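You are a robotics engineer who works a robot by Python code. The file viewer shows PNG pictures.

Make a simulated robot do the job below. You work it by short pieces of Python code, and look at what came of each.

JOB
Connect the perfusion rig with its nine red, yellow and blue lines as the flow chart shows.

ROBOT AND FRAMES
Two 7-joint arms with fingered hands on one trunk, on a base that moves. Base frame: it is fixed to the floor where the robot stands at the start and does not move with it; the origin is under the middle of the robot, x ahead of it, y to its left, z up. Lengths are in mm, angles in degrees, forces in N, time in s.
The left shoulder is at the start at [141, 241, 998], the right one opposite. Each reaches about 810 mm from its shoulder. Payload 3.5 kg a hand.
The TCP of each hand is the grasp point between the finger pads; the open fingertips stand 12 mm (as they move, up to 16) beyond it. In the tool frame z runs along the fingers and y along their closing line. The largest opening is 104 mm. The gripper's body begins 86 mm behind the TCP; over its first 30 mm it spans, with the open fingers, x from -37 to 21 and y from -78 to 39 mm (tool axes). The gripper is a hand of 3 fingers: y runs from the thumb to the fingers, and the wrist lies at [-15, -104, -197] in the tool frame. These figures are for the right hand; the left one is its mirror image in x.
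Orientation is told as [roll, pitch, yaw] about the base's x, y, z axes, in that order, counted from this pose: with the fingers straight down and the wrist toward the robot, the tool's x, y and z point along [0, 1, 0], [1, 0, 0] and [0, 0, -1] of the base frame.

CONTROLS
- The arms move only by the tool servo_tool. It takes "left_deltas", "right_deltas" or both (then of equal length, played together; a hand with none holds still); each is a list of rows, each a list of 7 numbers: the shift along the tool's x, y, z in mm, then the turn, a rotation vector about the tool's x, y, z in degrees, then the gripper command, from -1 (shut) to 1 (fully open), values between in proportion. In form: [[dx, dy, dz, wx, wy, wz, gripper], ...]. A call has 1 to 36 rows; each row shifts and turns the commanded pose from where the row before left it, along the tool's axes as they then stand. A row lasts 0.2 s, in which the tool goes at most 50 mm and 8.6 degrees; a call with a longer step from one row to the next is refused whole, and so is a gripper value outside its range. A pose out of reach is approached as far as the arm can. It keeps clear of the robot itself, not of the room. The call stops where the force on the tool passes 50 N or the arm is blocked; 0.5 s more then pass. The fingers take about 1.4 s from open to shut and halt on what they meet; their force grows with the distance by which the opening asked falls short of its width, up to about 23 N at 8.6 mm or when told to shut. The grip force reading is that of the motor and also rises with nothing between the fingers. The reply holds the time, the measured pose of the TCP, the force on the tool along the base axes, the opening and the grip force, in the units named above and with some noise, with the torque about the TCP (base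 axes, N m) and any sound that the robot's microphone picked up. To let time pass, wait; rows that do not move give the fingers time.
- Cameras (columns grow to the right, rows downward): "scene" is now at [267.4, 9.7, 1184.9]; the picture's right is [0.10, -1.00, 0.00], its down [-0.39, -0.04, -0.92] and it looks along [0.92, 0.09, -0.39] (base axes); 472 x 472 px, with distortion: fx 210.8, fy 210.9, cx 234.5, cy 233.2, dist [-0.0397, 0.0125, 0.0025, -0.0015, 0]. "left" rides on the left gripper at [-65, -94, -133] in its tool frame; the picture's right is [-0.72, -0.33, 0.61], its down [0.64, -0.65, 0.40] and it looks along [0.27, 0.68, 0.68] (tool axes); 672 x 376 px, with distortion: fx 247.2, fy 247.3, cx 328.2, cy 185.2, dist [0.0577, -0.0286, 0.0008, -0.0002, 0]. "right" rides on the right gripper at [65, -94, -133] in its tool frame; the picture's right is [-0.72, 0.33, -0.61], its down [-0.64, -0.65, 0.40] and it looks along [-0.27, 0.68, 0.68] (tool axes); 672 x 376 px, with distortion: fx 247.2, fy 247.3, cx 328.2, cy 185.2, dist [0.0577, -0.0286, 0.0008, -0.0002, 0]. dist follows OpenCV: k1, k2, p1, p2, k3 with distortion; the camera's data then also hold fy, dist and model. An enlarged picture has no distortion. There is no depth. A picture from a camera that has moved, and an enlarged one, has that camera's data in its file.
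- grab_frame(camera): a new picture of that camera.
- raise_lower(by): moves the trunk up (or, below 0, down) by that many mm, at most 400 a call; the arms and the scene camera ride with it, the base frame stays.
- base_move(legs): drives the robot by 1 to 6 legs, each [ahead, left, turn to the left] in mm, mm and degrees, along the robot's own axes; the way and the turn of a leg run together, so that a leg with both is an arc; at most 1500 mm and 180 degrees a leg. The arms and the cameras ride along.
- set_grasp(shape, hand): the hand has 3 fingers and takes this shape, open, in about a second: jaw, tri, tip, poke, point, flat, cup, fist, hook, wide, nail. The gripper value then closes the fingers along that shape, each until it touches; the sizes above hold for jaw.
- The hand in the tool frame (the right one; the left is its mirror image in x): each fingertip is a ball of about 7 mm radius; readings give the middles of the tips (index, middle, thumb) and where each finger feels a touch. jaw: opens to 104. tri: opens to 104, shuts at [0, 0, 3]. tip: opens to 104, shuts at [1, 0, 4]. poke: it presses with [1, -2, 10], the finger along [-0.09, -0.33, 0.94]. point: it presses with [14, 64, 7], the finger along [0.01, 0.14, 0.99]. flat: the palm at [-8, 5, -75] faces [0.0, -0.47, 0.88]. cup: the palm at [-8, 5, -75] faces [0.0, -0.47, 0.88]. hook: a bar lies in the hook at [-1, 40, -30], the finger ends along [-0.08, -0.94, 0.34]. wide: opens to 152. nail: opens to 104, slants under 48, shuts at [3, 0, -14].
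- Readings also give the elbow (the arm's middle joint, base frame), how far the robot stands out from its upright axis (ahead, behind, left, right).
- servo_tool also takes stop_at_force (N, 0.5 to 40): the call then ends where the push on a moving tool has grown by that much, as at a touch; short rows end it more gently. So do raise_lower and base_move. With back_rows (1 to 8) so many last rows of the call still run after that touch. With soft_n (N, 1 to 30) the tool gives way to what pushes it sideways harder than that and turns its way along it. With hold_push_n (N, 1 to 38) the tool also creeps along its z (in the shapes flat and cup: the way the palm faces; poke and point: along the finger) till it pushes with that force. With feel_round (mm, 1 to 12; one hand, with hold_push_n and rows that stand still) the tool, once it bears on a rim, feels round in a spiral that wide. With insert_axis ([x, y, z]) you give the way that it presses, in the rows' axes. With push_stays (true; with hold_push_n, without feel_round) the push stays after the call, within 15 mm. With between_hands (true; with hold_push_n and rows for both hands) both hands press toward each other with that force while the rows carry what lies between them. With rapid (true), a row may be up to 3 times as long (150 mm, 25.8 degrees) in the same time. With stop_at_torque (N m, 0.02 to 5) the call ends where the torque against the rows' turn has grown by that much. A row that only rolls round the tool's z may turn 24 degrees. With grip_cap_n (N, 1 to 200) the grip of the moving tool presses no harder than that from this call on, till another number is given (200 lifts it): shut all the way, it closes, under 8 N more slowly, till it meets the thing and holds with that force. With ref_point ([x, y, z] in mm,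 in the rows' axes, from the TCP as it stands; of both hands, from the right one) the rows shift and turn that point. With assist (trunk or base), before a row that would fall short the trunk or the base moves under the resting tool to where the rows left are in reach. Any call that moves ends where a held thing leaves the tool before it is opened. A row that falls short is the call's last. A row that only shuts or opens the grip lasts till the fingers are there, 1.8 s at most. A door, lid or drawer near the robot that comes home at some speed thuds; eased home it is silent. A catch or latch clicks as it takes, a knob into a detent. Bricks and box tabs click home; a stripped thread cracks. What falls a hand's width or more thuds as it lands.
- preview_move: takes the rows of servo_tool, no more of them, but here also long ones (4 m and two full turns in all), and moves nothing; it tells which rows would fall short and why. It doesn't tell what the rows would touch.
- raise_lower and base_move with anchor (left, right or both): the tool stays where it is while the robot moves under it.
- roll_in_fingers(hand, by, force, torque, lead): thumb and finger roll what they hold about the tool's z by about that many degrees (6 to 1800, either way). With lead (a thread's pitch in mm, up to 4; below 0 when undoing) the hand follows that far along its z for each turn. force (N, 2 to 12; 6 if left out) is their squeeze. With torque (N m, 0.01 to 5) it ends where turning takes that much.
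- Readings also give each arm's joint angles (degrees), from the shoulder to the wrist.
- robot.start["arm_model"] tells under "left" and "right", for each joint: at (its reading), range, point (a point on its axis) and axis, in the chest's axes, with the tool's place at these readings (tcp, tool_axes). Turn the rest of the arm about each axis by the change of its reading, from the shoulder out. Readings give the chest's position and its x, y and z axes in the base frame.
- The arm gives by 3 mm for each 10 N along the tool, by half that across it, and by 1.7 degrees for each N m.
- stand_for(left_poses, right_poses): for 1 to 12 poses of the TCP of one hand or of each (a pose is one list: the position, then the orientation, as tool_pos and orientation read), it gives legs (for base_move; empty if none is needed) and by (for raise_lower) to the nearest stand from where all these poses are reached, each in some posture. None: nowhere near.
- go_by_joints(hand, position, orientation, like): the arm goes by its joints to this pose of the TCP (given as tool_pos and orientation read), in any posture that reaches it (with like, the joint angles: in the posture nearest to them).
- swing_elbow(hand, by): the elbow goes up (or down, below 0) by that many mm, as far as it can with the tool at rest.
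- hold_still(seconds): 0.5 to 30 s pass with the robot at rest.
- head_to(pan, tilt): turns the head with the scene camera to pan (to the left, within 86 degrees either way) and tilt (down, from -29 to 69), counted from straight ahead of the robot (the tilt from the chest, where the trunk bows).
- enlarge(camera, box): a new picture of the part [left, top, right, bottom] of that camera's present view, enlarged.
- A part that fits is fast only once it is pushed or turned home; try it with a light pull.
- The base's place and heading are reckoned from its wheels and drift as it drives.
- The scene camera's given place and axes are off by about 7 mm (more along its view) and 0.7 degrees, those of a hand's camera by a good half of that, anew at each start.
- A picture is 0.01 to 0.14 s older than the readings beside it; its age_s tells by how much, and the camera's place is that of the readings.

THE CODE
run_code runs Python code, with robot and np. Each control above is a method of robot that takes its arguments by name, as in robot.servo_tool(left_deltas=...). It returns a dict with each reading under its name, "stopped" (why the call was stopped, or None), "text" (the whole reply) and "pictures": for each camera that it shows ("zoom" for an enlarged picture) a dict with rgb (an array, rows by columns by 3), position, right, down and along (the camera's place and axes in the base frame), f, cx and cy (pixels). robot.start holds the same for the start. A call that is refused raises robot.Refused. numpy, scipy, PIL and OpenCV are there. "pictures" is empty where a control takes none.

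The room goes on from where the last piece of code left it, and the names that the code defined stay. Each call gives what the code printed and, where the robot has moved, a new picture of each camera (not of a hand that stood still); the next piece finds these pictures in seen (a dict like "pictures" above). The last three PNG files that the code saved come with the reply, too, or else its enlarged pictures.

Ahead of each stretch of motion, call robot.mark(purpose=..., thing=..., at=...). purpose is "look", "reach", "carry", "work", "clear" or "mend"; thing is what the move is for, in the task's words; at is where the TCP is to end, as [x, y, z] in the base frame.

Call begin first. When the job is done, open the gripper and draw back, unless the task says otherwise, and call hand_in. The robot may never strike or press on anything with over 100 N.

Request:
begin()

```text
The code runs in /workdir/runs/start0.
t: 0.0
left_tool_pos: [468.0, 194.0, 1254.7]
left_orientation: [0.0, -0.1, 0.0]
left_wrist_force: [-0.1, 0.0, 0.3]
left_ft_torque: [-0.01, 0.01, 0.0]
left_grip_width: 103.8
left_grasp_force: 0.1
left_shape: jaw
left_fingertips: [[-6.2, 58.6, 1.9], [11.0, 59.2, 3.1], [1.0, -58.9, 2.3]]
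left_joint angles: [168.1, 30.0, -79.9, 71.2, 101.9, -115.2, 45.5]
left_elbow: [284.0, 368.5, 1237.5]
right_tool_pos: [404.2, -246.4, 1187.5]
right_orientation: [0.0, -0.1, 0.0]
right_wrist_force: [-0.1, 0.0, -0.5]
right_ft_torque: [0.01, -0.02, 0.03]
right_grip_width: 103.7
right_grasp_force: 0.1
right_shape: jaw
right_fingertips: [[5.6, 58.0, 2.7], [-10.5, 59.1, 3.8], [-0.1, -59.1, 1.5]]
right_joint angles: [168.4, 49.8, -77.5, 100.1, 110.5, -115.2, 56.5]
right_elbow: [249.8, -452.1, 1187.2]
trunk travel left (down, up): [-99.0, 655.0]
robot x, y, heading: [-1.0, -0.3, -0.1]
stands out: [544.0, 240.0, 438.0, 523.0]
chest position: [122.9, 0.8, 1004.7]
chest axes: [[0.9402, 0.0, -0.3405], [0.0, 1.0, 0.0], [0.3405, 0.0, 0.9402]]
head pan, tilt: [5.5, 23.2]
at 0 s; pictures: scene, right, left
```

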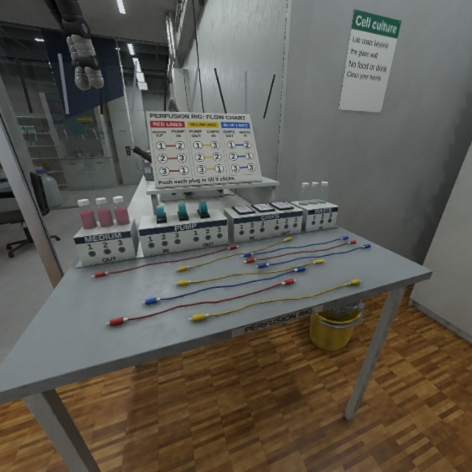

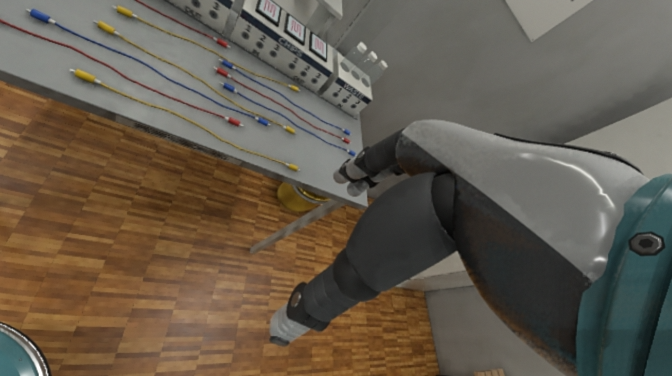

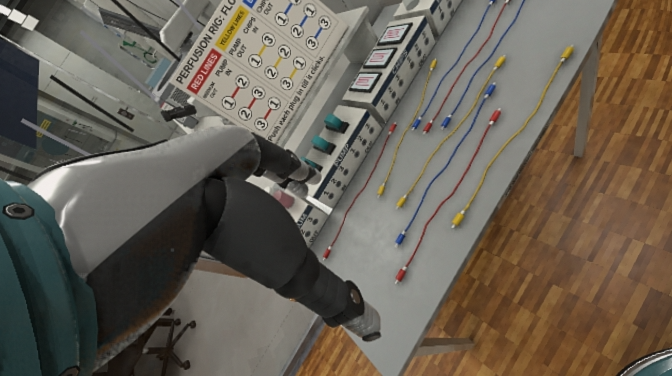

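```python
import pickle, os
from PIL import Image
print(robot.start.keys())
for k,v in robot.start['pictures'].items():
    print(k,{a:(b if a!='rgb' else b.shape) for a,b in v.items()})
print(robot.start['arm_model'])
r=robot.enlarge(camera='scene',box=[135,100,275,200])
z=r['pictures']['zoom']; print({a:(b if a!='rgb' else b.shape) for a,b in z.items()})
Image.fromarray(z['rgb']).save('a.png')
r=robot.enlarge(camera='scene',box=[65,180,225,340])
Image.fromarray(r['pictures']['zoom']['rgb']).save('b.png')
r=robot.enlarge(camera='scene',box=[215,170,385,340])
Image.fromarray(r['pictures']['zoom']['rgb']).save('c.png')
print(r['text'])
```

```text
dict_keys(['stopped', 'text', 't', 'left_tool_pos', 'left_orientation', 'left_wrist_force', 'left_ft_torque', 'left_grip_width', 'left_grasp_force', 'left_shape', 'left_fingertips', 'left_joint angles', 'left_elbow', 'right_tool_pos', 'right_orientation', 'right_wrist_force', 'right_ft_torque', 'right_grip_width', 'right_grasp_force', 'right_shape', 'right_fingertips', 'right_joint angles', 'right_elbow', 'trunk travel left (down, up)', 'robot x, y, heading', 'stands out', 'chest position', 'chest axes', 'head pan, tilt', 'pictures', 'arm_model'])
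scene {'position': array([ 267.4,    9.7, 1184.9]), 'right': array([ 0.0965, -0.9953,  0.    ]), 'down': array([-0.3914, -0.0379, -0.9194]), 'along': array([ 0.9151,  0.0887, -0.3933]), 'f': 210.8, 'cx': 234.5, 'cy': 233.2, 'fy': 210.9, 'dist': array([-0.0397,  0.0125,  0.0025, -0.0015,  0.    ]), 'model': 'radial', 'age_s': 0.056, 'rgb': (472, 472, 3)}
right {'position': array([ 311.3, -181.4, 1319.5]), 'right': array([ 0.3268, -0.7198,  0.6125]), 'down': array([-0.653 , -0.6405, -0.4042]), 'along': array([ 0.6832, -0.2678, -0.6794]), 'f': 247.2, 'cx': 328.2, 'cy': 185.2, 'fy': 247.3, 'dist': array([ 0.0577, -0.0286,  0.0008, -0.0002,  0.    ]), 'model': 'radial', 'age_s': 0.053, 'rgb': (376, 672, 3)}
left {'position': array([ 373.2,  129.9, 1386.6]), 'right': array([-0.3274, -0.719 , -0.613 ]), 'down': array([-0.6535,  0.6409, -0.4027]), 'along': array([ 0.6825,  0.2687, -0.6797]), 'f': 247.2, 'cx': 328.2, 'cy': 185.2, 'fy': 247.3, 'dist': array([ 0.0577, -0.0286,  0.0008, -0.0002,  0.    ]), 'model': 'radial', 'age_s': 0.047, 'rgb': (376, 672, 3)}
{'left': {'at': [168.14, 30.04, -79.87, 71.2, 101.89, -115.17, 45.49], 'range': [[-66.0, 170.0], [-23.0, 147.0], [-147.0, 147.0], [2.0, 144.0], [-164.0, 164.0], [-115.0, 115.0], [-172.0, 172.0]], 'point': [[20.0, 173.5, 0.0], [20.0, 240.5, 0.0], [36.1, 285.8, 76.7], [71.6, 367.0, 270.4], [76.3, 331.0, 356.7], [74.4, 208.8, 501.3], [120.5, 208.8, 471.2]], 'axis': [[0.0, -1.0, 0.0], [-0.9787, 0.0, 0.2055], [-0.1779, -0.5005, -0.8472], [0.9815, -0.1523, -0.1161], [0.0098, 0.6455, -0.7637], [-0.3894, -0.701, -0.5975], [-0.8377, 0.0, 0.5461]], 'slides': [False, False, False, False, False, False, False], 'tcp': [239.7, 193.7, 351.4], 'tool_axes': [[0.0, 1.0, 0.0], [0.9403, 0.0, 0.3404], [0.3404, 0.0, -0.9403]]}, 'right': {'at': [168.42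, 49.82, -77.55, 100.13, 110.46, -115.17, 56.48], 'range': [[-66.0, 170.0], [-23.0, 147.0], [-147.0, 147.0], [2.0, 144.0], [-164.0, 164.0], [-115.0, 115.0], [-172.0, 172.0]], 'point': [[20.0, -173.5, 0.0], [20.0, -240.5, 0.0], [31.7, -309.7, 57.2], [57.3, -452.9, 212.9], [53.2, -404.1, 292.6], [37.4, -261.2, 415.9], [83.5, -261.2, 385.8]], 'axis': [[0.0, -1.0, 0.0], [0.9796, 0.0, -0.2007], [0.1295, -0.7641, 0.632], [-0.9897, -0.1391, 0.0346], [-0.0833, 0.7546, 0.6509], [0.4552, -0.5522, 0.6985], [0.8378, -0.0001, -0.546]], 'slides': [False, False, False, False, False, False, False], 'tcp': [202.8, -246.1, 265.9], 'tool_axes': [[0.0, 1.0, -0.0001], [0.9403, 0.0, 0.3404], [0.3404, -0.0001, -0.9403]]}}
{'position': array([ 267.4,    9.7, 1184.9]), 'right': array([ 0.0965, -0.9953,  0.    ]), 'down': array([-0.3914, -0.0379, -0.9194]), 'along': array([ 0.9151,  0.0887, -0.3933]), 'f': 696.0, 'cx': 335.1, 'cy': 516.2, 'age_s': 0.056, 'rgb': (472, 472, 3)}
2.71 times; it has an f, cx and cy of its own
at 0 s; pictures: a.png, b.png, c.png
```

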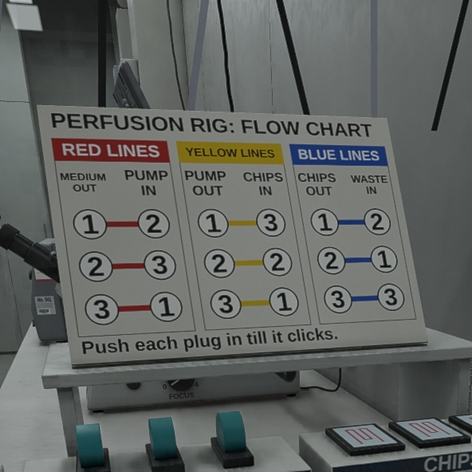

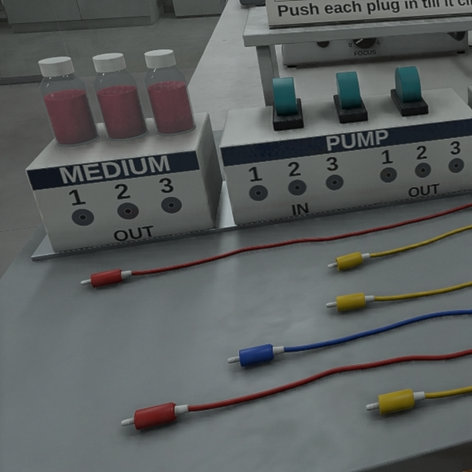

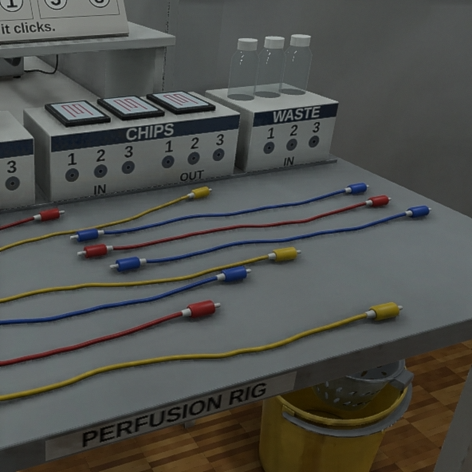

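```python
import cv2
from scipy.spatial.transform import Rotation as Rot
from scipy.optimize import least_squares
np.set_printoptions(precision=1,suppress=True,linewidth=160)
def ray(p,u,v):
    fy=p.get('fy',p['f'])
    if 'dist' in p and p['dist'] is not None:
        K=np.array([[p['f'],0,p['cx']],[0,fy,p['cy']],[0,0,1.]])
        x,y=cv2.undistortPointsIter(np.array([[[u,v]]],float),K,np.array(p['dist'],float),None,None,(3,50,1e-9))[0,0]
    else:
        x,y=(u-p['cx'])/p['f'],(v-p['cy'])/fy
    d=x*np.array(p['right'])+y*np.array(p['down'])+np.array(p['along'])
    return np.array(p['position'],float),d/np.linalg.norm(d)
def proj(p,X):
    X=np.atleast_2d(np.array(X,float))-np.array(p['position'])
    c=np.stack([X@np.array(p['right']),X@np.array(p['down']),X@np.array(p['along'])],1)
    x,y=c[:,0]/c[:,2],c[:,1]/c[:,2]
    if 'dist' in p and p['dist'] is not None:
        k1,k2,p1,p2,k3=p['dist']; r2=x*x+y*y; q=1+k1*r2+k2*r2*r2+k3*r2**3
        x,y=x*q+2*p1*x*y+p2*(r2+2*x*x), y*q+p1*(r2+2*y*y)+2*p2*x*y
    o=np.stack([p['f']*x+p['cx'],p.get('fy',p['f'])*y+p['cy']],1)
    return o[0] if len(o)==1 else o
def tri(rays):
    A=np.zeros((3,3));b=np.zeros(3)
    for o,d in rays:
        M=np.eye(3)-np.outer(d,d);A+=M;b+=M@o
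    X=np.linalg.solve(A,b)
    return X,[round(float(np.linalg.norm(np.cross(X-o,d))),1) for o,d in rays]
def onz(p,u,v,z):
    o,d=ray(p,u,v); return o+d*(z-o[2])/d[2]
def zoom(cam,box):
    return robot.enlarge(camera=cam,box=[int(round(b)) for b in box])['pictures']['zoom']
def save(p,name,s=1):
    im=Image.fromarray(p['rgb'] if isinstance(p,dict) else p)
    if s!=1: im=im.resize((int(im.width*s),int(im.height*s)),Image.BICUBIC)
    im.save(name)
Z={}
Z['L1']=zoom('left',[300,130,520,300]); save(Z['L1'],'a.png',1.5)
Z['L2']=zoom('left',[380,0,600,150]); save(Z['L2'],'b.png',1.5)
Z['R1']=zoom('right',[170,20,390,190]); save(Z['R1'],'c.png',1.5)
for k in Z: print(k,Z[k]['rgb'].shape,Z[k]['f'],Z[k]['cx'],Z[k]['cy'])
```

```text
L1 (378, 672, 3) 554.5 157.3 123.3
L2 (378, 672, 3) 628.0 -69.4 465.1
R1 (378, 672, 3) 559.4 441.8 366.6
at 0 s; pictures: a.png, b.png, c.png
```

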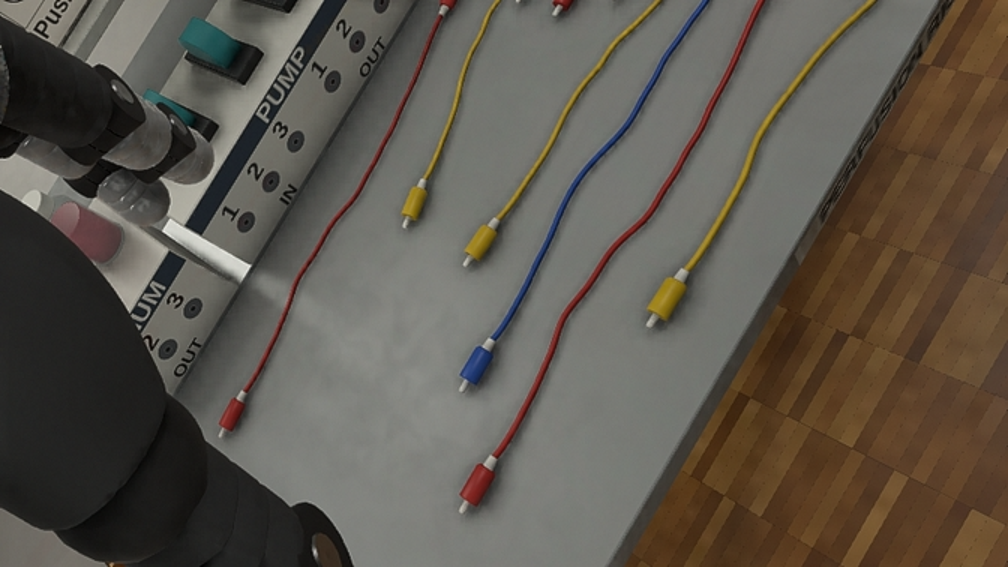

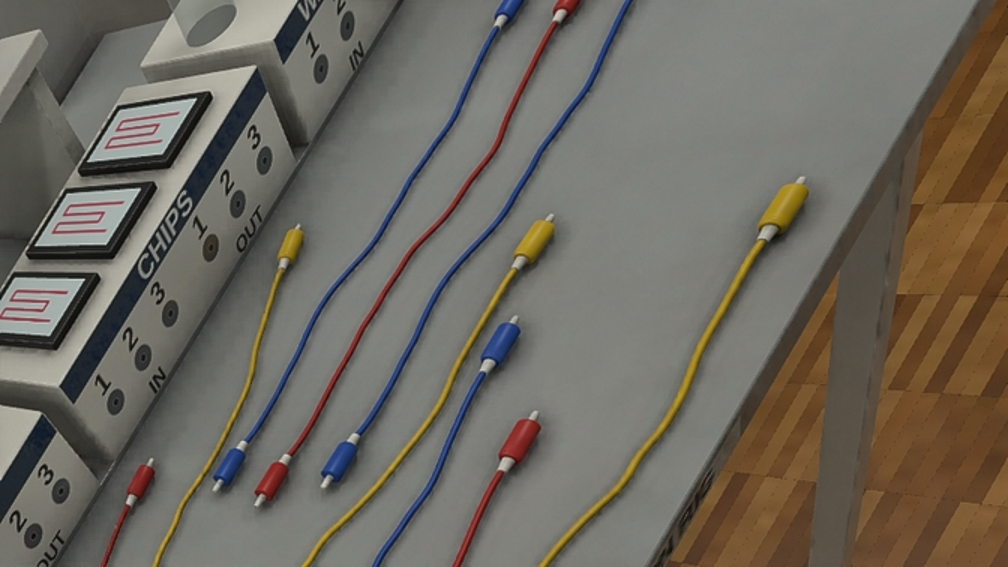

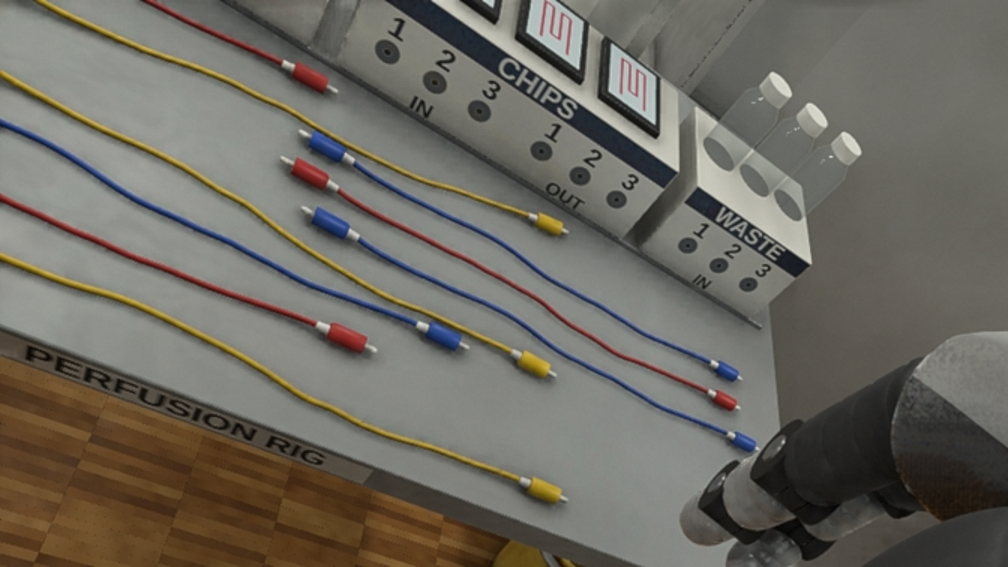

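```python
Z['S1']=zoom('scene',[65,180,225,340]); Z['S2']=zoom('scene',[215,170,385,340])
def R_(k,u,v,s=1.5): 
    return ray(Z[k],(u+.5)/s-.5,(v+.5)/s-.5)
pts={
'ci1':[R_('L2',115,402),R_('R1',388,51),R_('S2',71,175,1)],
'ci2':[R_('L2',143,357),R_('R1',434,82),R_('S2',100,171,1)],
'ci3':[R_('L2',170,313),R_('R1',479,111),R_('S2',128,168,1)],
'co1':[R_('L2',211,247),R_('R1',541,151),R_('S2',168,162,1)],
'co2':[R_('L2',238,204),R_('R1',579,176),R_('S2',193,158,1)],
'co3':[R_('L2',264,161),R_('R1',617,200),R_('S2',218,155,1)],
'w1':[R_('L2',320,69),R_('R1',688,245),R_('S2',269,148,1)],
'w2':[R_('L2',346,25),R_('R1',719,265),R_('S2',291,145,1)],
'w3':[R_('R1',749,284),R_('S2',314,142,1)],
'm2':[R_('L1',168,349),R_('S1',128,211,1)],
'm3':[R_('L1',193,308),R_('S1',171,205,1)],
'pi1':[R_('L1',246,222),R_('S1',258,192,1)],
'pi2':[R_('L1',271,181),R_('S1',297,187,1)],
'pi3':[R_('L1',295,141),R_('S1',334,182,1)],
'po1':[R_('L1',333,82),R_('S1',388,175,1)],
'po2':[R_('L1',357,42),R_('S1',422,170,1)],
'Y3r':[R_('L2',783,207),R_('R1',545,490),R_('S2',384,312,1)],
'R3r':[R_('L2',520,440),R_('R1',347,338),R_('S2',201,310,1)],
'B3r':[R_('L2',501,343),R_('R1',443,336),R_('S2',235,275,1)],
'Y2r':[R_('L2',535,240),R_('R1',535,364),R_('S2',285,255,1)],
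'B2l':[R_('L2',340,460),R_('R1',331,222),R_('S2',128,264,1)],
'R2l':[R_('L2',272,481),R_('R1',310,173),R_('S2',95,251,1)],
'B1l':[R_('L2',230,465),R_('R1',327,146),R_('S2',88,235,1)],
'Y1r':[R_('L2',291,244),R_('R1',549,223),R_('S2',201,192,1)],
'R1r':[R_('L2',141,480),R_('R1',310,77),R_('S2',49,214,1)],
'R1l':[R_('L1',232,413),R_('S1',106,278,1)],
'Y1l':[R_('L1',414,202),R_('S1',348,261,1)],
'Y2l':[R_('L1',481,242),R_('S1',350,301,1)],
'B3l':[R_('L1',477,365),R_('S1',256,355,1)],
'R3l':[R_('L1',478,484),R_('S1',155,415,1)],
'Y3l':[R_('L1',667,298),R_('S1',397,402,1)],
'B1r':[R_('R1',727,371),R_('S2',357,188,1)],
'R2r':[R_('R1',724,400),R_('S2',378,201,1)],
'B2r':[R_('R1',744,442),R_('S2',418,211,1)],
}
for k,v in pts.items():
    X,e=tri(v); print(k,X,e, tri(v[:2])[0] if len(v)==3 else '')
```

```text
ci1 [959.8  54.9 888.1] [4.6, 1.7, 2.9] [965.1  56.6 882.8]
ci2 [973.9  17.5 889.4] [4.4, 1.2, 3.2] [979.7  19.1 883.8]
ci3 [991.9 -19.7 888.3] [4.6, 1.4, 3.3] [997.3 -18.2 883.3]
co1 [1014.8  -75.1  889.7] [5.1, 1.6, 3.6] [1021.3  -74.2  884. ]
co2 [1029.7 -111.3  890.6] [5.5, 1.9, 3.6] [1037.6 -111.1  883.8]
co3 [1049.7 -149.   888.9] [6.2, 2.5, 3.7] [1058.  -149.2  881.9]
w1 [1083.1 -226.8  890.3] [6.7, 2.7, 4.1] [1091.9 -227.5  883.5]
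w2 [1100.8 -263.7  890.1] [6.1, 2.7, 3.5] [1109.  -264.9  883.9]
w3 [1112.6 -302.1  895.1] [0.9, 0.9] 
m2 [785.3 448.9 885.8] [2.4, 2.4] 
m3 [801.5 411.7 886.2] [2.3, 2.3] 
pi1 [833.8 331.5 889.2] [2.8, 2.8] 
pi2 [850.9 294.5 888.7] [2.7, 2.7] 
pi3 [868.  258.2 888.4] [2.8, 2.8] 
po1 [890.  202.1 889.3] [3.2, 3.2] 
po2 [906.  165.5 890. ] [3.1, 3.1] 
Y3r [ 743.  -256.4  851.5] [6.0, 2.6, 3.6] [ 748.  -257.8  844. ]
R3r [730.5 -84.9 850.9] [4.6, 1.4, 3.3] [733.9 -84.  845.2]
B3r [ 793.4 -127.4  852.5] [5.3, 1.7, 4.0] [ 797.9 -126.6  846.4]
Y2r [ 840.  -191.2  852.5] [5.7, 2.5, 3.5] [ 845.  -191.3  846.4]
B2l [804.4 -17.2 852.3] [4.7, 1.6, 3.3] [808.1 -15.8 847.1]
R2l [829.2  19.2 851.7] [4.9, 1.6, 3.4] [833.2  21.  846.2]
B1l [864.2  29.1 852.8] [4.5, 1.0, 3.7] [868.3  31.2 847.6]
Y1r [ 992.7 -119.7  856.2] [5.5, 1.7, 4.0] [ 999.4 -119.   849.9]
R1r [910.6  79.3 854.3] [3.8, 0.9, 3.0] [915.3  81.4 848.8]
R1l [719.8 434.7 848.8] [1.9, 1.9] 
Y1l [766.2 211.5 851.8] [2.4, 2.4] 
Y2l [700.4 188.1 853.3] [2.9, 2.9] 
B3l [628.3 240.9 850.7] [2.6, 2.6] 
R3l [563.4 283.3 850.4] [2.3, 2.3] 
Y3l [591.9 118.4 849.3] [3.5, 3.5] 
B1r [1022.8 -337.7  860.6] [0.3, 0.3] 
R2r [ 983.3 -349.3  860.3] [0.4, 0.4] 
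B2r [ 957.1 -387.4  860.2] [0.0, 0.0]
at 0 s; pictures: 008_zoom.png, 009_zoom.png
```

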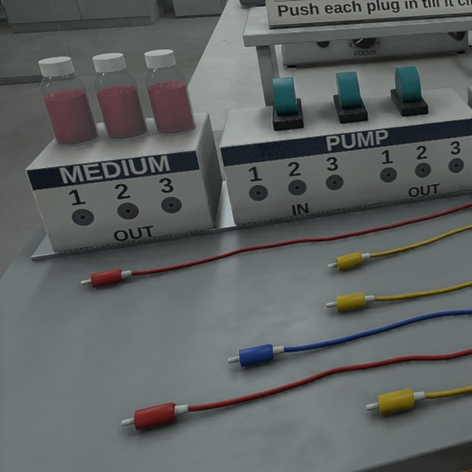

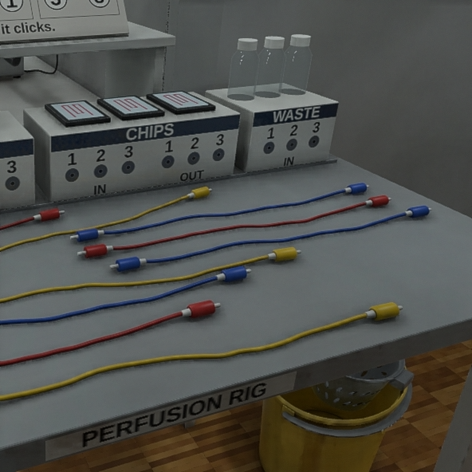

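```python
Z['a']=zoom('left',[370,215,482,278]); save(Z['a'],'a.png',1.5)
Z['b']=zoom('scene',[70,190,149,269]); save(Z['b'],'b.png',2)
Z['c']=zoom('scene',[40,5,130,95]); save(Z['c'],'c.png',2)
S=robot.start['pictures']['scene']; L=robot.start['pictures']['left']; Rr=robot.start['pictures']['right']
for nm,p,u,v in [('front right corner',S,432,272),('front left',S,0,392),('R cam corner',Rr,367,204),('R edge',Rr,0,70),('L edge',L,382,376),('L edge2',L,612,10)]:
    print(nm,onz(p,u,v,840))
for nm,p,u,v in [('leg r',S,348,418),('bucket',S,328,350),('bucket l',S,310,340),('base R',Rr,5,323),('base R',Rr,30,342),('base R',Rr,48,372),('leg r R',Rr,252,249)]:
    print(nm,onz(p,u,v,0),onz(p,u,v,250))
```

```text
front right corner [ 838.1 -527.3  840. ]
front left [426.3 383.7 840. ]
R cam corner [ 846.1 -516.5  840. ]
R edge [515.7 181.  840. ]
L edge [433.  423.6 840. ]
L edge2 [ 757.8 -369.4  840. ]
leg r [ 868.4 -474.     0. ] [ 741.6 -372.   250. ]
bucket [1230.2 -487.9    0. ] [1027.  -382.9  250. ]
bucket l [1296.1 -391.1    0. ] [1079.1 -306.5  250. ]
base R [229.7  63.5   0. ] [245.2  17.1 250. ]
base R [220.6 -30.9   0. ] [237.8 -59.5 250. ]
base R [ 177.6 -133.2    0. ] [ 203.  -142.3  250. ]
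leg r R [ 878.  -469.3    0. ] [ 770.6 -414.8  250. ]
at 0 s; pictures: a.png, b.png, c.png
```

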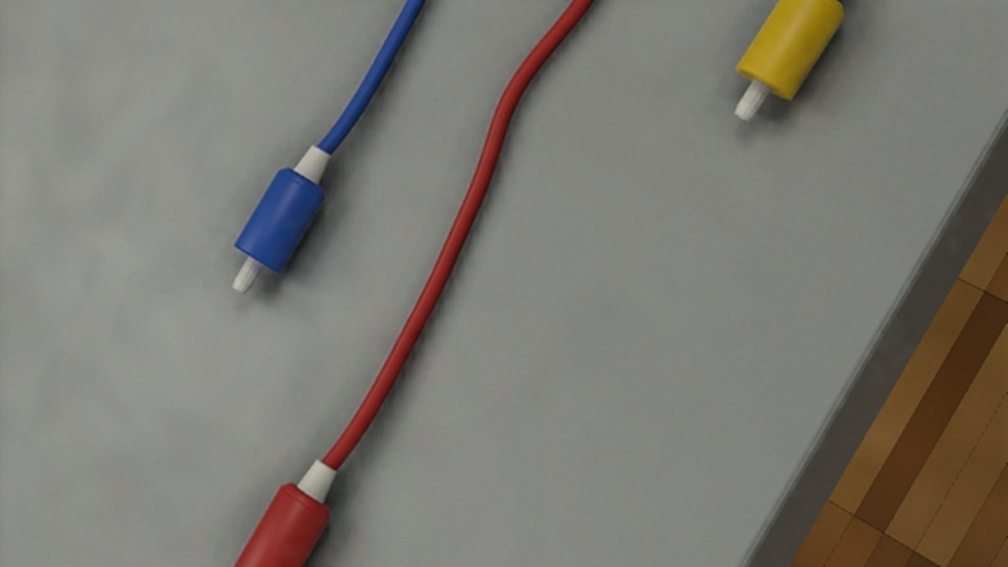

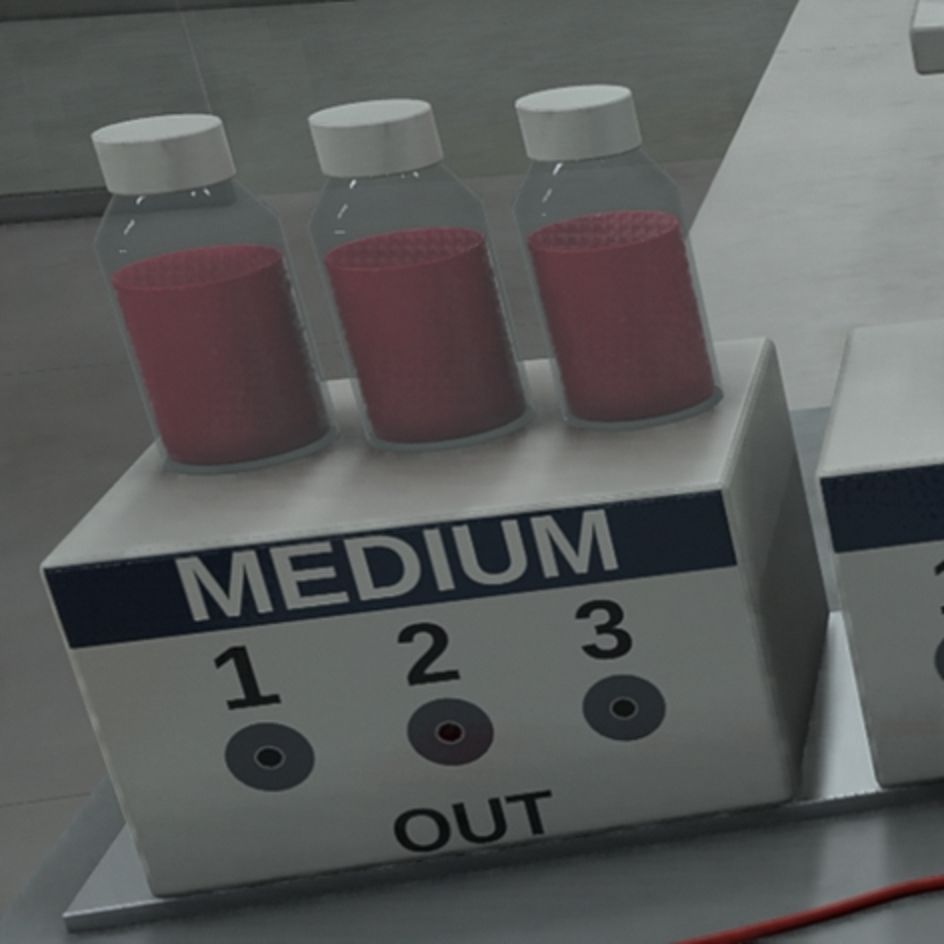

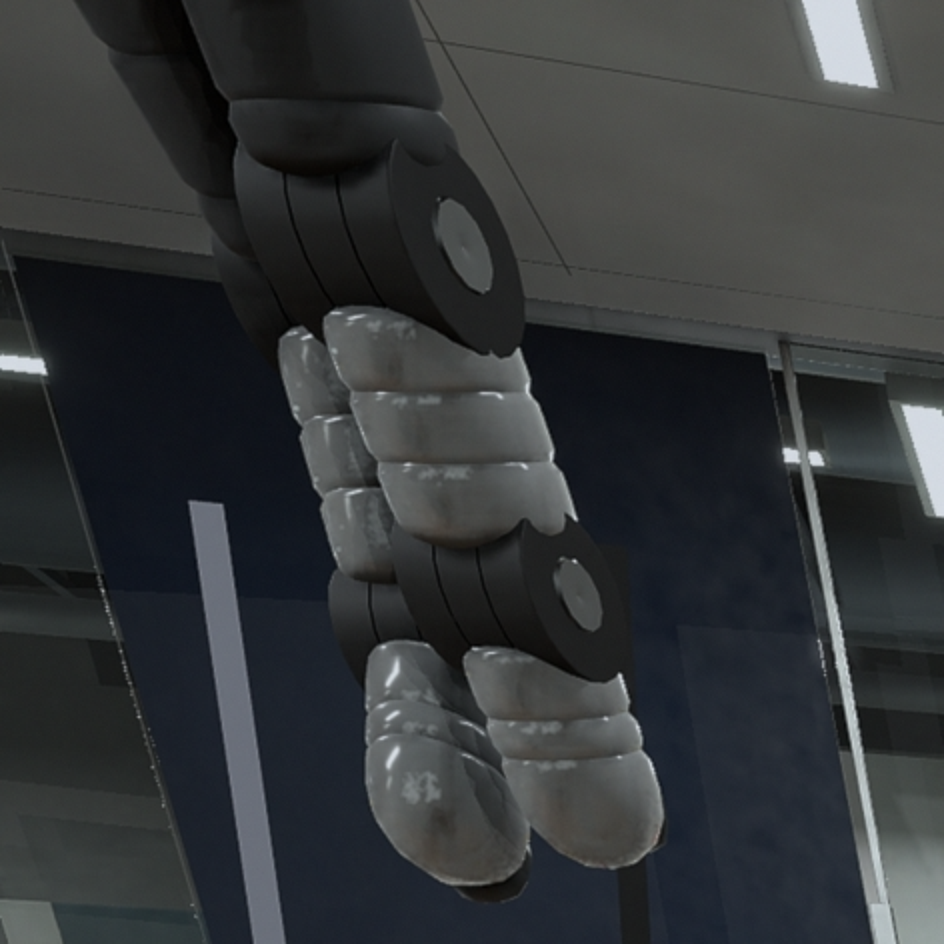

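```python
import time
from scipy import ndimage as ndi
PN=['m1','m2','m3','pi1','pi2','pi3','po1','po2','po3','ci1','ci2','ci3','co1','co2','co3','w1','w2','w3']
PU=dict(zip(PN,[-166,-126,-86,0,40,80,141,181,221,304,344,384,445,485,525,611,651,691]))
rig=dict(o=np.array([836.,331.5,886.]),yaw=23.5)
def rax(rg=None):
    rg=rg or rig; a=np.radians(rg['yaw']); return np.array([np.sin(a),-np.cos(a),0]),np.array([np.cos(a),np.sin(a),0])
def portpos(k,rg=None):
    rg=rg or rig; return rg['o']+PU[k]*rax(rg)[0]
def zoom_at(cam,p,X,mag=6):
    # p: present full view of that camera
    c=proj(p,X); h,w=p['rgb'].shape[:2]; bw,bh=w/mag,h/mag
    l=np.clip(c[0]-bw/2,0,w-bw); t=np.clip(c[1]-bh/2,0,h-bh)
    return zoom(cam,[l,t,l+bw,t+bh])
def rectify(p,C,e1,e2,half=24,res=0.25):
    g=np.arange(-half,half+1e-6,res); A,B=np.meshgrid(g,g)
    X=C+A[...,None]*e1+B[...,None]*e2
    uv=proj(p,X.reshape(-1,3)).reshape(len(g),len(g),2).astype(np.float32)
    im=cv2.remap(p['rgb'],uv[...,0],uv[...,1],cv2.INTER_LINEAR,borderMode=cv2.BORDER_CONSTANT,borderValue=(0,0,0))
    return im,g
def find_port(p,C,search=12,rg=None,R0=9.6):
    eu,en=rax(rg); e2=np.array([0,0,-1.]); res=.25
    im,g=rectify(p,C,eu,e2,half=search+13,res=res)
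    gr=im.astype(np.float32).mean(2)
    t=np.arange(-12,12.01,res); rr=np.hypot(*np.meshgrid(t,t))
    T=np.clip((rr-R0)/1.0+.5,0,1).astype(np.float32); T[rr<2.4]=-0.3
    M=(rr<=12).astype(np.float32)
    s=cv2.matchTemplate(gr,T,cv2.TM_CCOEFF_NORMED,mask=M); s=np.nan_to_num(s,nan=0,posinf=0,neginf=0)
    j,i=np.unravel_index(s.argmax(),s.shape); sc=s[j,i]
    a,b=g[i]+12,g[j]+12
    # edge fit
    th=np.linspace(0,2*np.pi,48,endpoint=False); rs=np.arange(7,12.3,.125); P=[]
    gs=cv2.GaussianBlur(gr,(0,0),1.2)
    for q in th:
        v=ndi.map_coordinates(gs,[(b+rs*np.sin(q)-g[0])/res,(a+rs*np.cos(q)-g[0])/res],order=1)
        d=np.gradient(v); k=d.argmax(); w=np.clip(d-0.5*d[k],0,None)*(abs(rs-rs[k])<1.2)
        if w.sum()<=0: continue
        r_=(w*rs).sum()/w.sum(); P.append([a+r_*np.cos(q),b+r_*np.sin(q)])
    P=np.array(P)
    if len(P)<20: return None
    f=least_squares(lambda x:np.hypot(P[:,0]-x[0],P[:,1]-x[1])-x[2],[a,b,R0],loss='cauchy',f_scale=.25)
    X=C+f.x[0]*eu+f.x[1]*e2
    return dict(X=X,score=float(sc),r=float(f.x[2]),rms=float(np.median(abs(f.fun))),d=f.x[:2],im=im)
cur={k:robot.start['pictures'][k] for k in ['scene','left','right']}
def inview(p,X,m=8):
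    if (np.array(X)-p['position'])@p['along']<30: return False
    d=np.array(X)-p['position']; 
    if (d@p['along'])/np.linalg.norm(d)<0.5: return False
    c=proj(p,X); h,w=p['rgb'].shape[:2]; return m<c[0]<w-m and m<c[1]<h-m
t0=time.time(); obs0=[]; tiles=[]
for cam in cur:
    for grp in range(6):
        ks=PN[grp*3:grp*3+3]
        if not any(inview(cur[cam],portpos(k)) for k in ks): continue
        z=zoom_at(cam,cur[cam],portpos(ks[1]),6)
        for k in ks:
            if not inview(z,portpos(k),15): continue
            f=find_port(z,portpos(k),search=14)
            if f is None: continue
            print(cam,k,f['d'],round(f['score'],2),round(f['r'],2),round(f['rms'],2))
            if f['score']>.8 and f['rms']<.3: obs0.append((cam,k,f['X'],z)); tiles.append(f['im'][::2,::2])
print(time.time()-t0,len(obs0))
n=len(tiles); tiles+= [tiles[0]*0]*((-n)%8)
save(np.vstack([np.hstack(tiles[i:i+8]) for i in range(0,len(tiles),8)]),'a.png')
```

```text
scene m1 [-0.4 -0.4] 0.99 9.67 0.02
scene m2 [ 0.5 -0.8] 0.98 9.7 0.02
scene m3 [ 1.2 -1.3] 0.99 9.7 0.02
scene pi1 [ 1.8 -2. ] 0.99 9.65 0.03
scene pi2 [ 2.6 -2.5] 0.99 9.68 0.02
scene pi3 [ 3.1 -2.9] 0.98 9.72 0.04
scene po1 [ 2.7 -3.7] 0.98 9.7 0.03
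scene po2 [ 3.2 -4.1] 0.99 9.62 0.03
scene po3 [ 3.6 -4.6] 0.99 9.63 0.02
scene ci1 [ 1.2 -5.4] 0.99 9.56 0.04
scene ci2 [ 1.5 -5.9] 0.99 9.59 0.03
scene ci3 [ 1.6 -6.3] 0.99 9.61 0.03
scene co1 [ 0.8 -6.9] 0.99 9.61 0.03
scene co2 [ 1.  -7.4] 0.98 9.55 0.04
scene co3 [ 1.  -7.8] 0.99 9.53 0.02
scene w1 [-0.5 -9. ] 0.98 9.43 0.05
scene w2 [-0.6 -9.5] 0.99 9.47 0.03
scene w3 [-0.8 -9.9] 0.98 9.47 0.05
left m1 [3.1 8.6] 0.36 9.2 0.83
left m2 [-4.5  0.7] 0.98 9.71 0.03
left m3 [-3.8  0.4] 0.99 9.68 0.04
left pi1 [-3.7 -0.2] 0.99 9.62 0.04
left pi2 [-3.1 -0.5] 0.98 9.65 0.04
left pi3 [-2.8 -0.8] 0.98 9.67 0.06
left po1 [-3.3 -1.1] 0.99 9.65 0.06
left po2 [-2.9 -1.3] 0.99 9.59 0.05
left po3 [-2.8 -1.6] 0.98 9.58 0.05
left ci1 [-5.7 -1.7] 0.98 9.53 0.05
left ci2 [-5.6 -1.9] 0.99 9.56 0.04
left ci3 [-5.8 -2.2] 0.99 9.58 0.04
left co1 [-7.3 -2.5] 0.98 9.57 0.05
left co2 [-7.5 -2.8] 0.98 9.52 0.05
left co3 [-7.8 -3.1] 0.98 9.51 0.05
left w1 [-9.8 -3.5] 0.98 9.44 0.08
left w2 [-10.3  -3.8] 0.96 9.47 0.06
right po2 [ 2.  -2.3] 0.5 9.68 0.03
right po3 [ 2.6 -2.9] 0.98 9.66 0.02
right ci1 [ 0.3 -4.2] 0.99 9.6 0.03
right ci2 [ 0.8 -4.8] 0.99 9.62 0.03
right ci3 [ 1.  -5.5] 0.99 9.65 0.03
right co1 [ 0.2 -6.3] 0.99 9.64 0.03
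right co2 [ 0.4 -7. ] 0.98 9.58 0.03
right co3 [ 0.5 -7.6] 0.99 9.56 0.02
right w1 [-0.9 -8.8] 0.99 9.48 0.07
right w2 [-0.9 -9.3] 0.99 9.51 0.03
right w3 [-1.2 -9.9] 0.99 9.5 0.04
17.66147017478943 44
at 0 s; pictures: a.png
```

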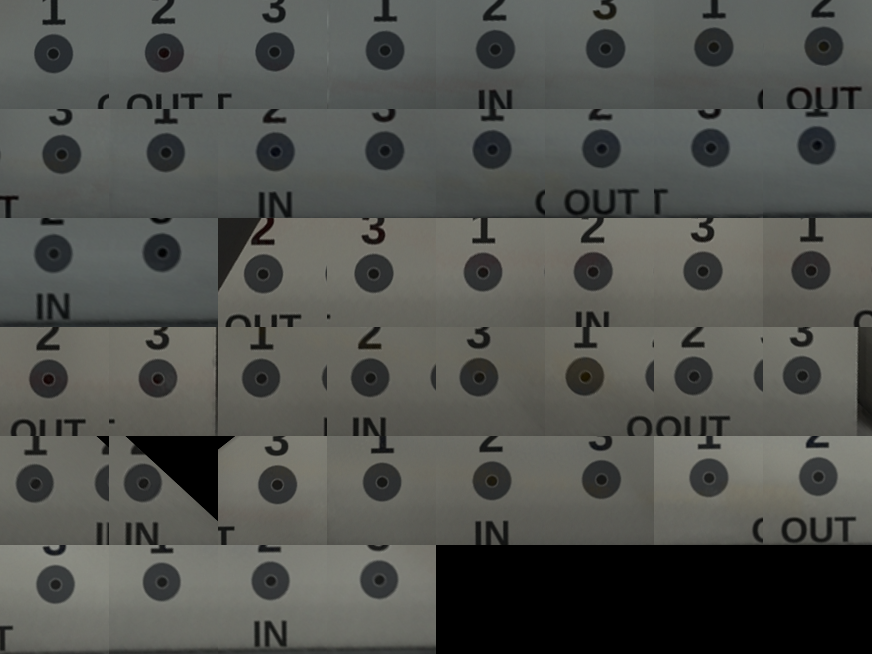

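```python
plug={}
for k in pts:
    if k[0] in 'RYB':
        X,e=tri(pts[k]); plug[k]=dict(c=np.array([X[0],X[1],X[2]]))
def colmask(rgb,col):
    a=rgb.astype(np.float32)+4; r,g,b=a[...,0],a[...,1],a[...,2]
    if col=='R': return (r-np.maximum(g,b))/(r+8)
    if col=='Y': return (np.minimum(r,g*1.2)-b)/(np.maximum(r,g)+8)*(g>0.55*r)
    if col=='B': return (b-np.maximum(r,g*0.8))/(b+8)
def blob(p,X,col,thr=0.3,rad=None):
    m=cv2.GaussianBlur(colmask(p['rgb'],col),(0,0),1.0)
    mm=(m>thr).astype(np.uint8)
    sc=p['f']/((np.array(X)-p['position'])@p['along'])
    ks=max(3,int(7*sc)|1)
    op=cv2.morphologyEx(mm,cv2.MORPH_OPEN,cv2.getStructuringElement(cv2.MORPH_ELLIPSE,(ks,ks)))
    n,lab,st,ce=cv2.connectedComponentsWithStats(op)
    if n<2: return None
    c=proj(p,X); d=np.linalg.norm(ce[1:]-c,axis=1); i=d.argmin()+1
    if d.min()>(rad or 22)*sc: return None
    b=cv2.dilate((lab==i).astype(np.uint8),cv2.getStructuringElement(cv2.MORPH_ELLIPSE,(ks,ks)))&mm
    cs,_=cv2.findContours(b,cv2.RETR_EXTERNAL,cv2.CHAIN_APPROX_NONE); C=max(cs,key=len)[:,0,:].astype(float)
    h,w=mm.shape
    if C[:,0].min()<2 or C[:,1].min()<2 or C[:,0].max()>w-3 or C[:,1].max()>h-3: return None
    return C[::max(1,len(C)//70)],ce[i]
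t0=time.time(); pobs0=[]; tiles=[]
for cam in cur:
    for k in plug:
        X=plug[k]['c']
        if not inview(cur[cam],X,6): continue
        z=zoom_at(cam,cur[cam],X,6)
        b=blob(z,X,k[0])
        if b is None: print('miss',cam,k); continue
        pobs0.append((cam,k,b[0],z))
        im=z['rgb'].copy()
        for q in b[0]: im[int(q[1]),int(q[0])]=(0,255,0)
        c=b[1].astype(int); im=np.pad(im,((60,60),(60,60),(0,0)))[c[1]:c[1]+120,c[0]:c[0]+120].copy()
        cv2.putText(im,cam[0]+k,(2,12),0,.45,(255,255,255)); tiles.append(im)
print(time.time()-t0,len(pobs0))
n=len(tiles); tiles+= [tiles[0]*0]*((-n)%9)
save(np.vstack([np.hstack(tiles[i:i+9]) for i in range(0,len(tiles),9)]),'a.png')
```

```text
47.04314470291138 49
at 0 s; pictures: a.png
```

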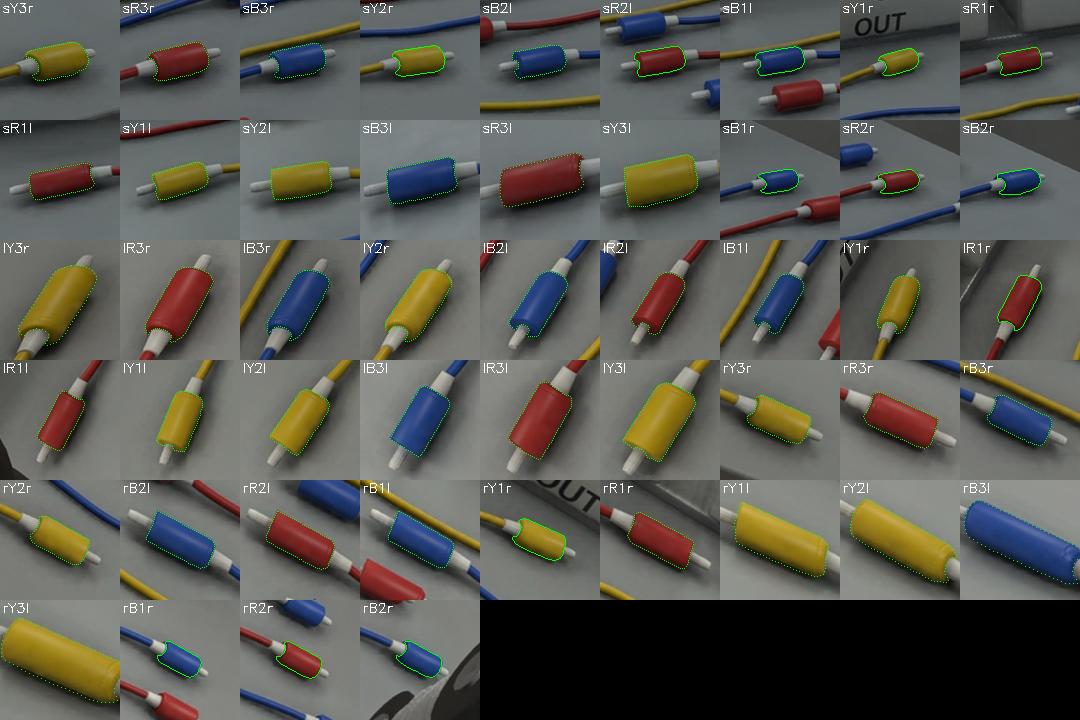

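```python
def camR(p): 
    M=np.stack([p['right'],p['down'],p['along']],1).astype(float); U,_,Vt=np.linalg.svd(M); return U@Vt
CAL={c:np.zeros(6) for c in ['scene','left','right']}   # mm, deg in the camera's frame
def corr(p,cam,cal=None):
    c=(cal or CAL)[cam]; R=camR(p); R2=R@Rot.from_rotvec(np.radians(c[3:])).as_matrix()
    q=dict(p); q['position']=np.array(p['position'])+R@c[:3]; q['right'],q['down'],q['along']=R2[:,0],R2[:,1],R2[:,2]; return q
def lite(p): return {k:v for k,v in p.items() if k!='rgb'}
TH=np.linspace(0,2*np.pi,32,endpoint=False); DIRS=np.stack([np.cos(TH),np.sin(TH)],1)
def axis_of(yaw,pitch=0): 
    a,b=np.radians([yaw,pitch]); return np.array([np.cos(a)*np.cos(b),np.sin(a)*np.cos(b),np.sin(b)])
def body_pts(c,a,r,L,ch=1.5):
    e1=np.cross(a,[0,0,1.]); e1/=np.linalg.norm(e1); e2=np.cross(a,e1)
    ring=np.cos(TH)[:,None]*e1+np.sin(TH)[:,None]*e2
    return np.vstack([c+a*L/2+r*ring,c-a*(L/2-ch)+r*ring,c-a*L/2+(r-ch)*ring])
def sup(P): return (P@DIRS.T).max(0)
keys=list(plug)
pob=[(cam,k,sup(C)+0.5,lite(z)) for cam,k,C,z in pobs0 if not(cam=='right' and k in('Y3l','B3l','Y2l','Y1l'))]
qob=[(cam,k,proj(z,X),lite(z)) for cam,k,X,z in obs0]
GU={'m':-166,'pi':0,'po':141,'ci':304,'co':445,'w':611}
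def unpack(x):
    cal={c:x[i*6:i*6+6] for i,c in enumerate(['scene','left','right'])}
    rg=dict(o=x[18:21],yaw=x[21]); gu=dict(zip(['m','po','ci','co','w'],x[22:27])); gu['pi']=0; sp=x[27]
    zp,r,L=x[28:31]; P=x[31:].reshape(-1,3); return cal,rg,gu,sp,zp,r,L,P
def res(x):
    cal,rg,gu,sp,zp,r,L,P=unpack(x); eu,en=rax(rg); o=[]
    for cam,k,uv,z in qob:
        X=rg['o']+eu*(gu[k[:-1]]+sp*(int(k[-1])-1)); o.append((proj(corr(z,cam,cal),X)-uv)/0.4)
    for cam,k,s,z in pob:
        q=P[keys.index(k)]; B=body_pts(np.array([q[0],q[1],zp]),axis_of(q[2]),r,L)
        o.append((sup(proj(corr(z,cam,cal),B))-s)/2.5)
    for c,(st,sr) in {'scene':(4,.4),'left':(2.3,.23),'right':(2.3,.23)}.items():
        o.append(cal[c][:3]/st); o.append(cal[c][3:]/sr)
    return np.concatenate(o)
x0=np.r_[np.zeros(18),rig['o'],rig['yaw'],-166,141,304,445,611,40,848,8,28,np.concatenate([[plug[k]['c'][0],plug[k]['c'][1],23.5+(90 if k[2]=='l' else -90)] for k in keys])]
t0=time.time(); f=least_squares(res,x0,loss='soft_l1',x_scale='jac',max_nfev=40); print(time.time()-t0,f.cost,len(f.fun))
cal,rg,gu,sp,zp,r,L,P=unpack(f.x)
sd=np.sqrt(np.diag(np.linalg.inv(f.jac.T@f.jac)))
np.set_printoptions(precision=2)
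print(cal,rg,gu,sp,zp,r,L); print(sd[:31])
print('port rms px',np.sqrt(np.mean((f.fun[:2*len(qob)]*.4)**2)),'plug rms',np.sqrt(np.mean((f.fun[2*len(qob):-18]*2.5)**2)))
eu,en=rax(rg)
for k,q in sorted(zip(keys,P),key=lambda t:t[0]):
    d=np.array([q[0],q[1],zp])-rg['o']; print(k,q,'u %.1f n %.1f yaw rel %.1f'%(d@eu,d@en,q[2]-rg['yaw']-(90 if k[2]=='l' else -90)))
```

```text
89.29954123497009 56.26226371873453 1546
{'scene': array([-0.15,  1.79,  1.05, -0.02, -0.24,  0.29]), 'left': array([-0.58, -1.36, -2.26,  0.09,  0.11, -0.3 ]), 'right': array([-1.55,  0.02,  0.76, -0.01, -0.21,  0.29])} {'o': array([834.04, 331.84, 888.48]), 'yaw': np.float64(24.23224816735642)} {'m': np.float64(-166.97613986595903), 'po': np.float64(141.69633368523606), 'ci': np.float64(303.628536530787), 'co': np.float64(445.3675225900488), 'w': np.float64(612.397811251686), 'pi': 0} 40.52941794139587 852.6051282742526 6.5048670249711025 24.052981363302187
[1.82 2.43 1.87 0.08 0.18 0.09 2.24 1.98 2.05 0.14 0.13 0.15 2.3  2.   1.91 0.14 0.12 0.16 6.06 4.45 5.01 0.21 1.8  1.53 3.27 4.8  6.62 0.44 5.32 0.09 0.28]
port rms px 0.13603790965766352 plug rms 0.6737011905240108
B1l [863.74  30.04 115.2 ] u 287.4 n -96.8 yaw rel 1.0
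B1r [1028.74 -336.01  -63.65] u 688.9 n -96.6 yaw rel 2.1
B2l [803.53 -16.58 113.4 ] u 305.2 n -170.8 yaw rel -0.8
B2r [ 961.03 -385.57  -64.5 ] u 706.3 n -178.7 yaw rel 1.3
B3l [627.07 239.59 114.66] u -0.8 n -226.6 yaw rel 0.4
B3r [ 792.78 -125.38  -64.64] u 400.0 n -225.3 yaw rel 1.1
R1l [715.88 431.08 117.82] u -139.0 n -67.0 yaw rel 3.6
R1r [911.32  81.   -59.58] u 260.5 n -32.5 yaw rel 6.2
R2l [828.03  19.29 114.48] u 282.5 n -133.8 yaw rel 0.3
R2r [ 988.99 -348.36  -63.43] u 683.9 n -137.9 yaw rel 2.3
R3l [561.77 281.25 114.05] u -65.6 n -269.0 yaw rel -0.2
R3r [728.51 -83.   -64.68] u 335.0 n -266.5 yaw rel 1.1
Y1l [765.01 210.51 126.03] u 82.3 n -112.7 yaw rel 11.8
Y1r [ 995.24 -118.07  -54.65] u 476.4 n -37.7 yaw rel 11.1
Y2l [700.49 187.45 109.91] u 76.8 n -181.0 yaw rel -4.3
Y2r [ 838.89 -188.74  -68.7 ] u 476.7 n -209.2 yaw rel -2.9
Y3l [589.85 117.67 112.98] u 95.1 n -310.6 yaw rel -1.3
Y3r [ 740.49 -253.7   -65.89] u 495.6 n -325.6 yaw rel -0.1
at 0 s; pictures: none, as the robot has not moved
```

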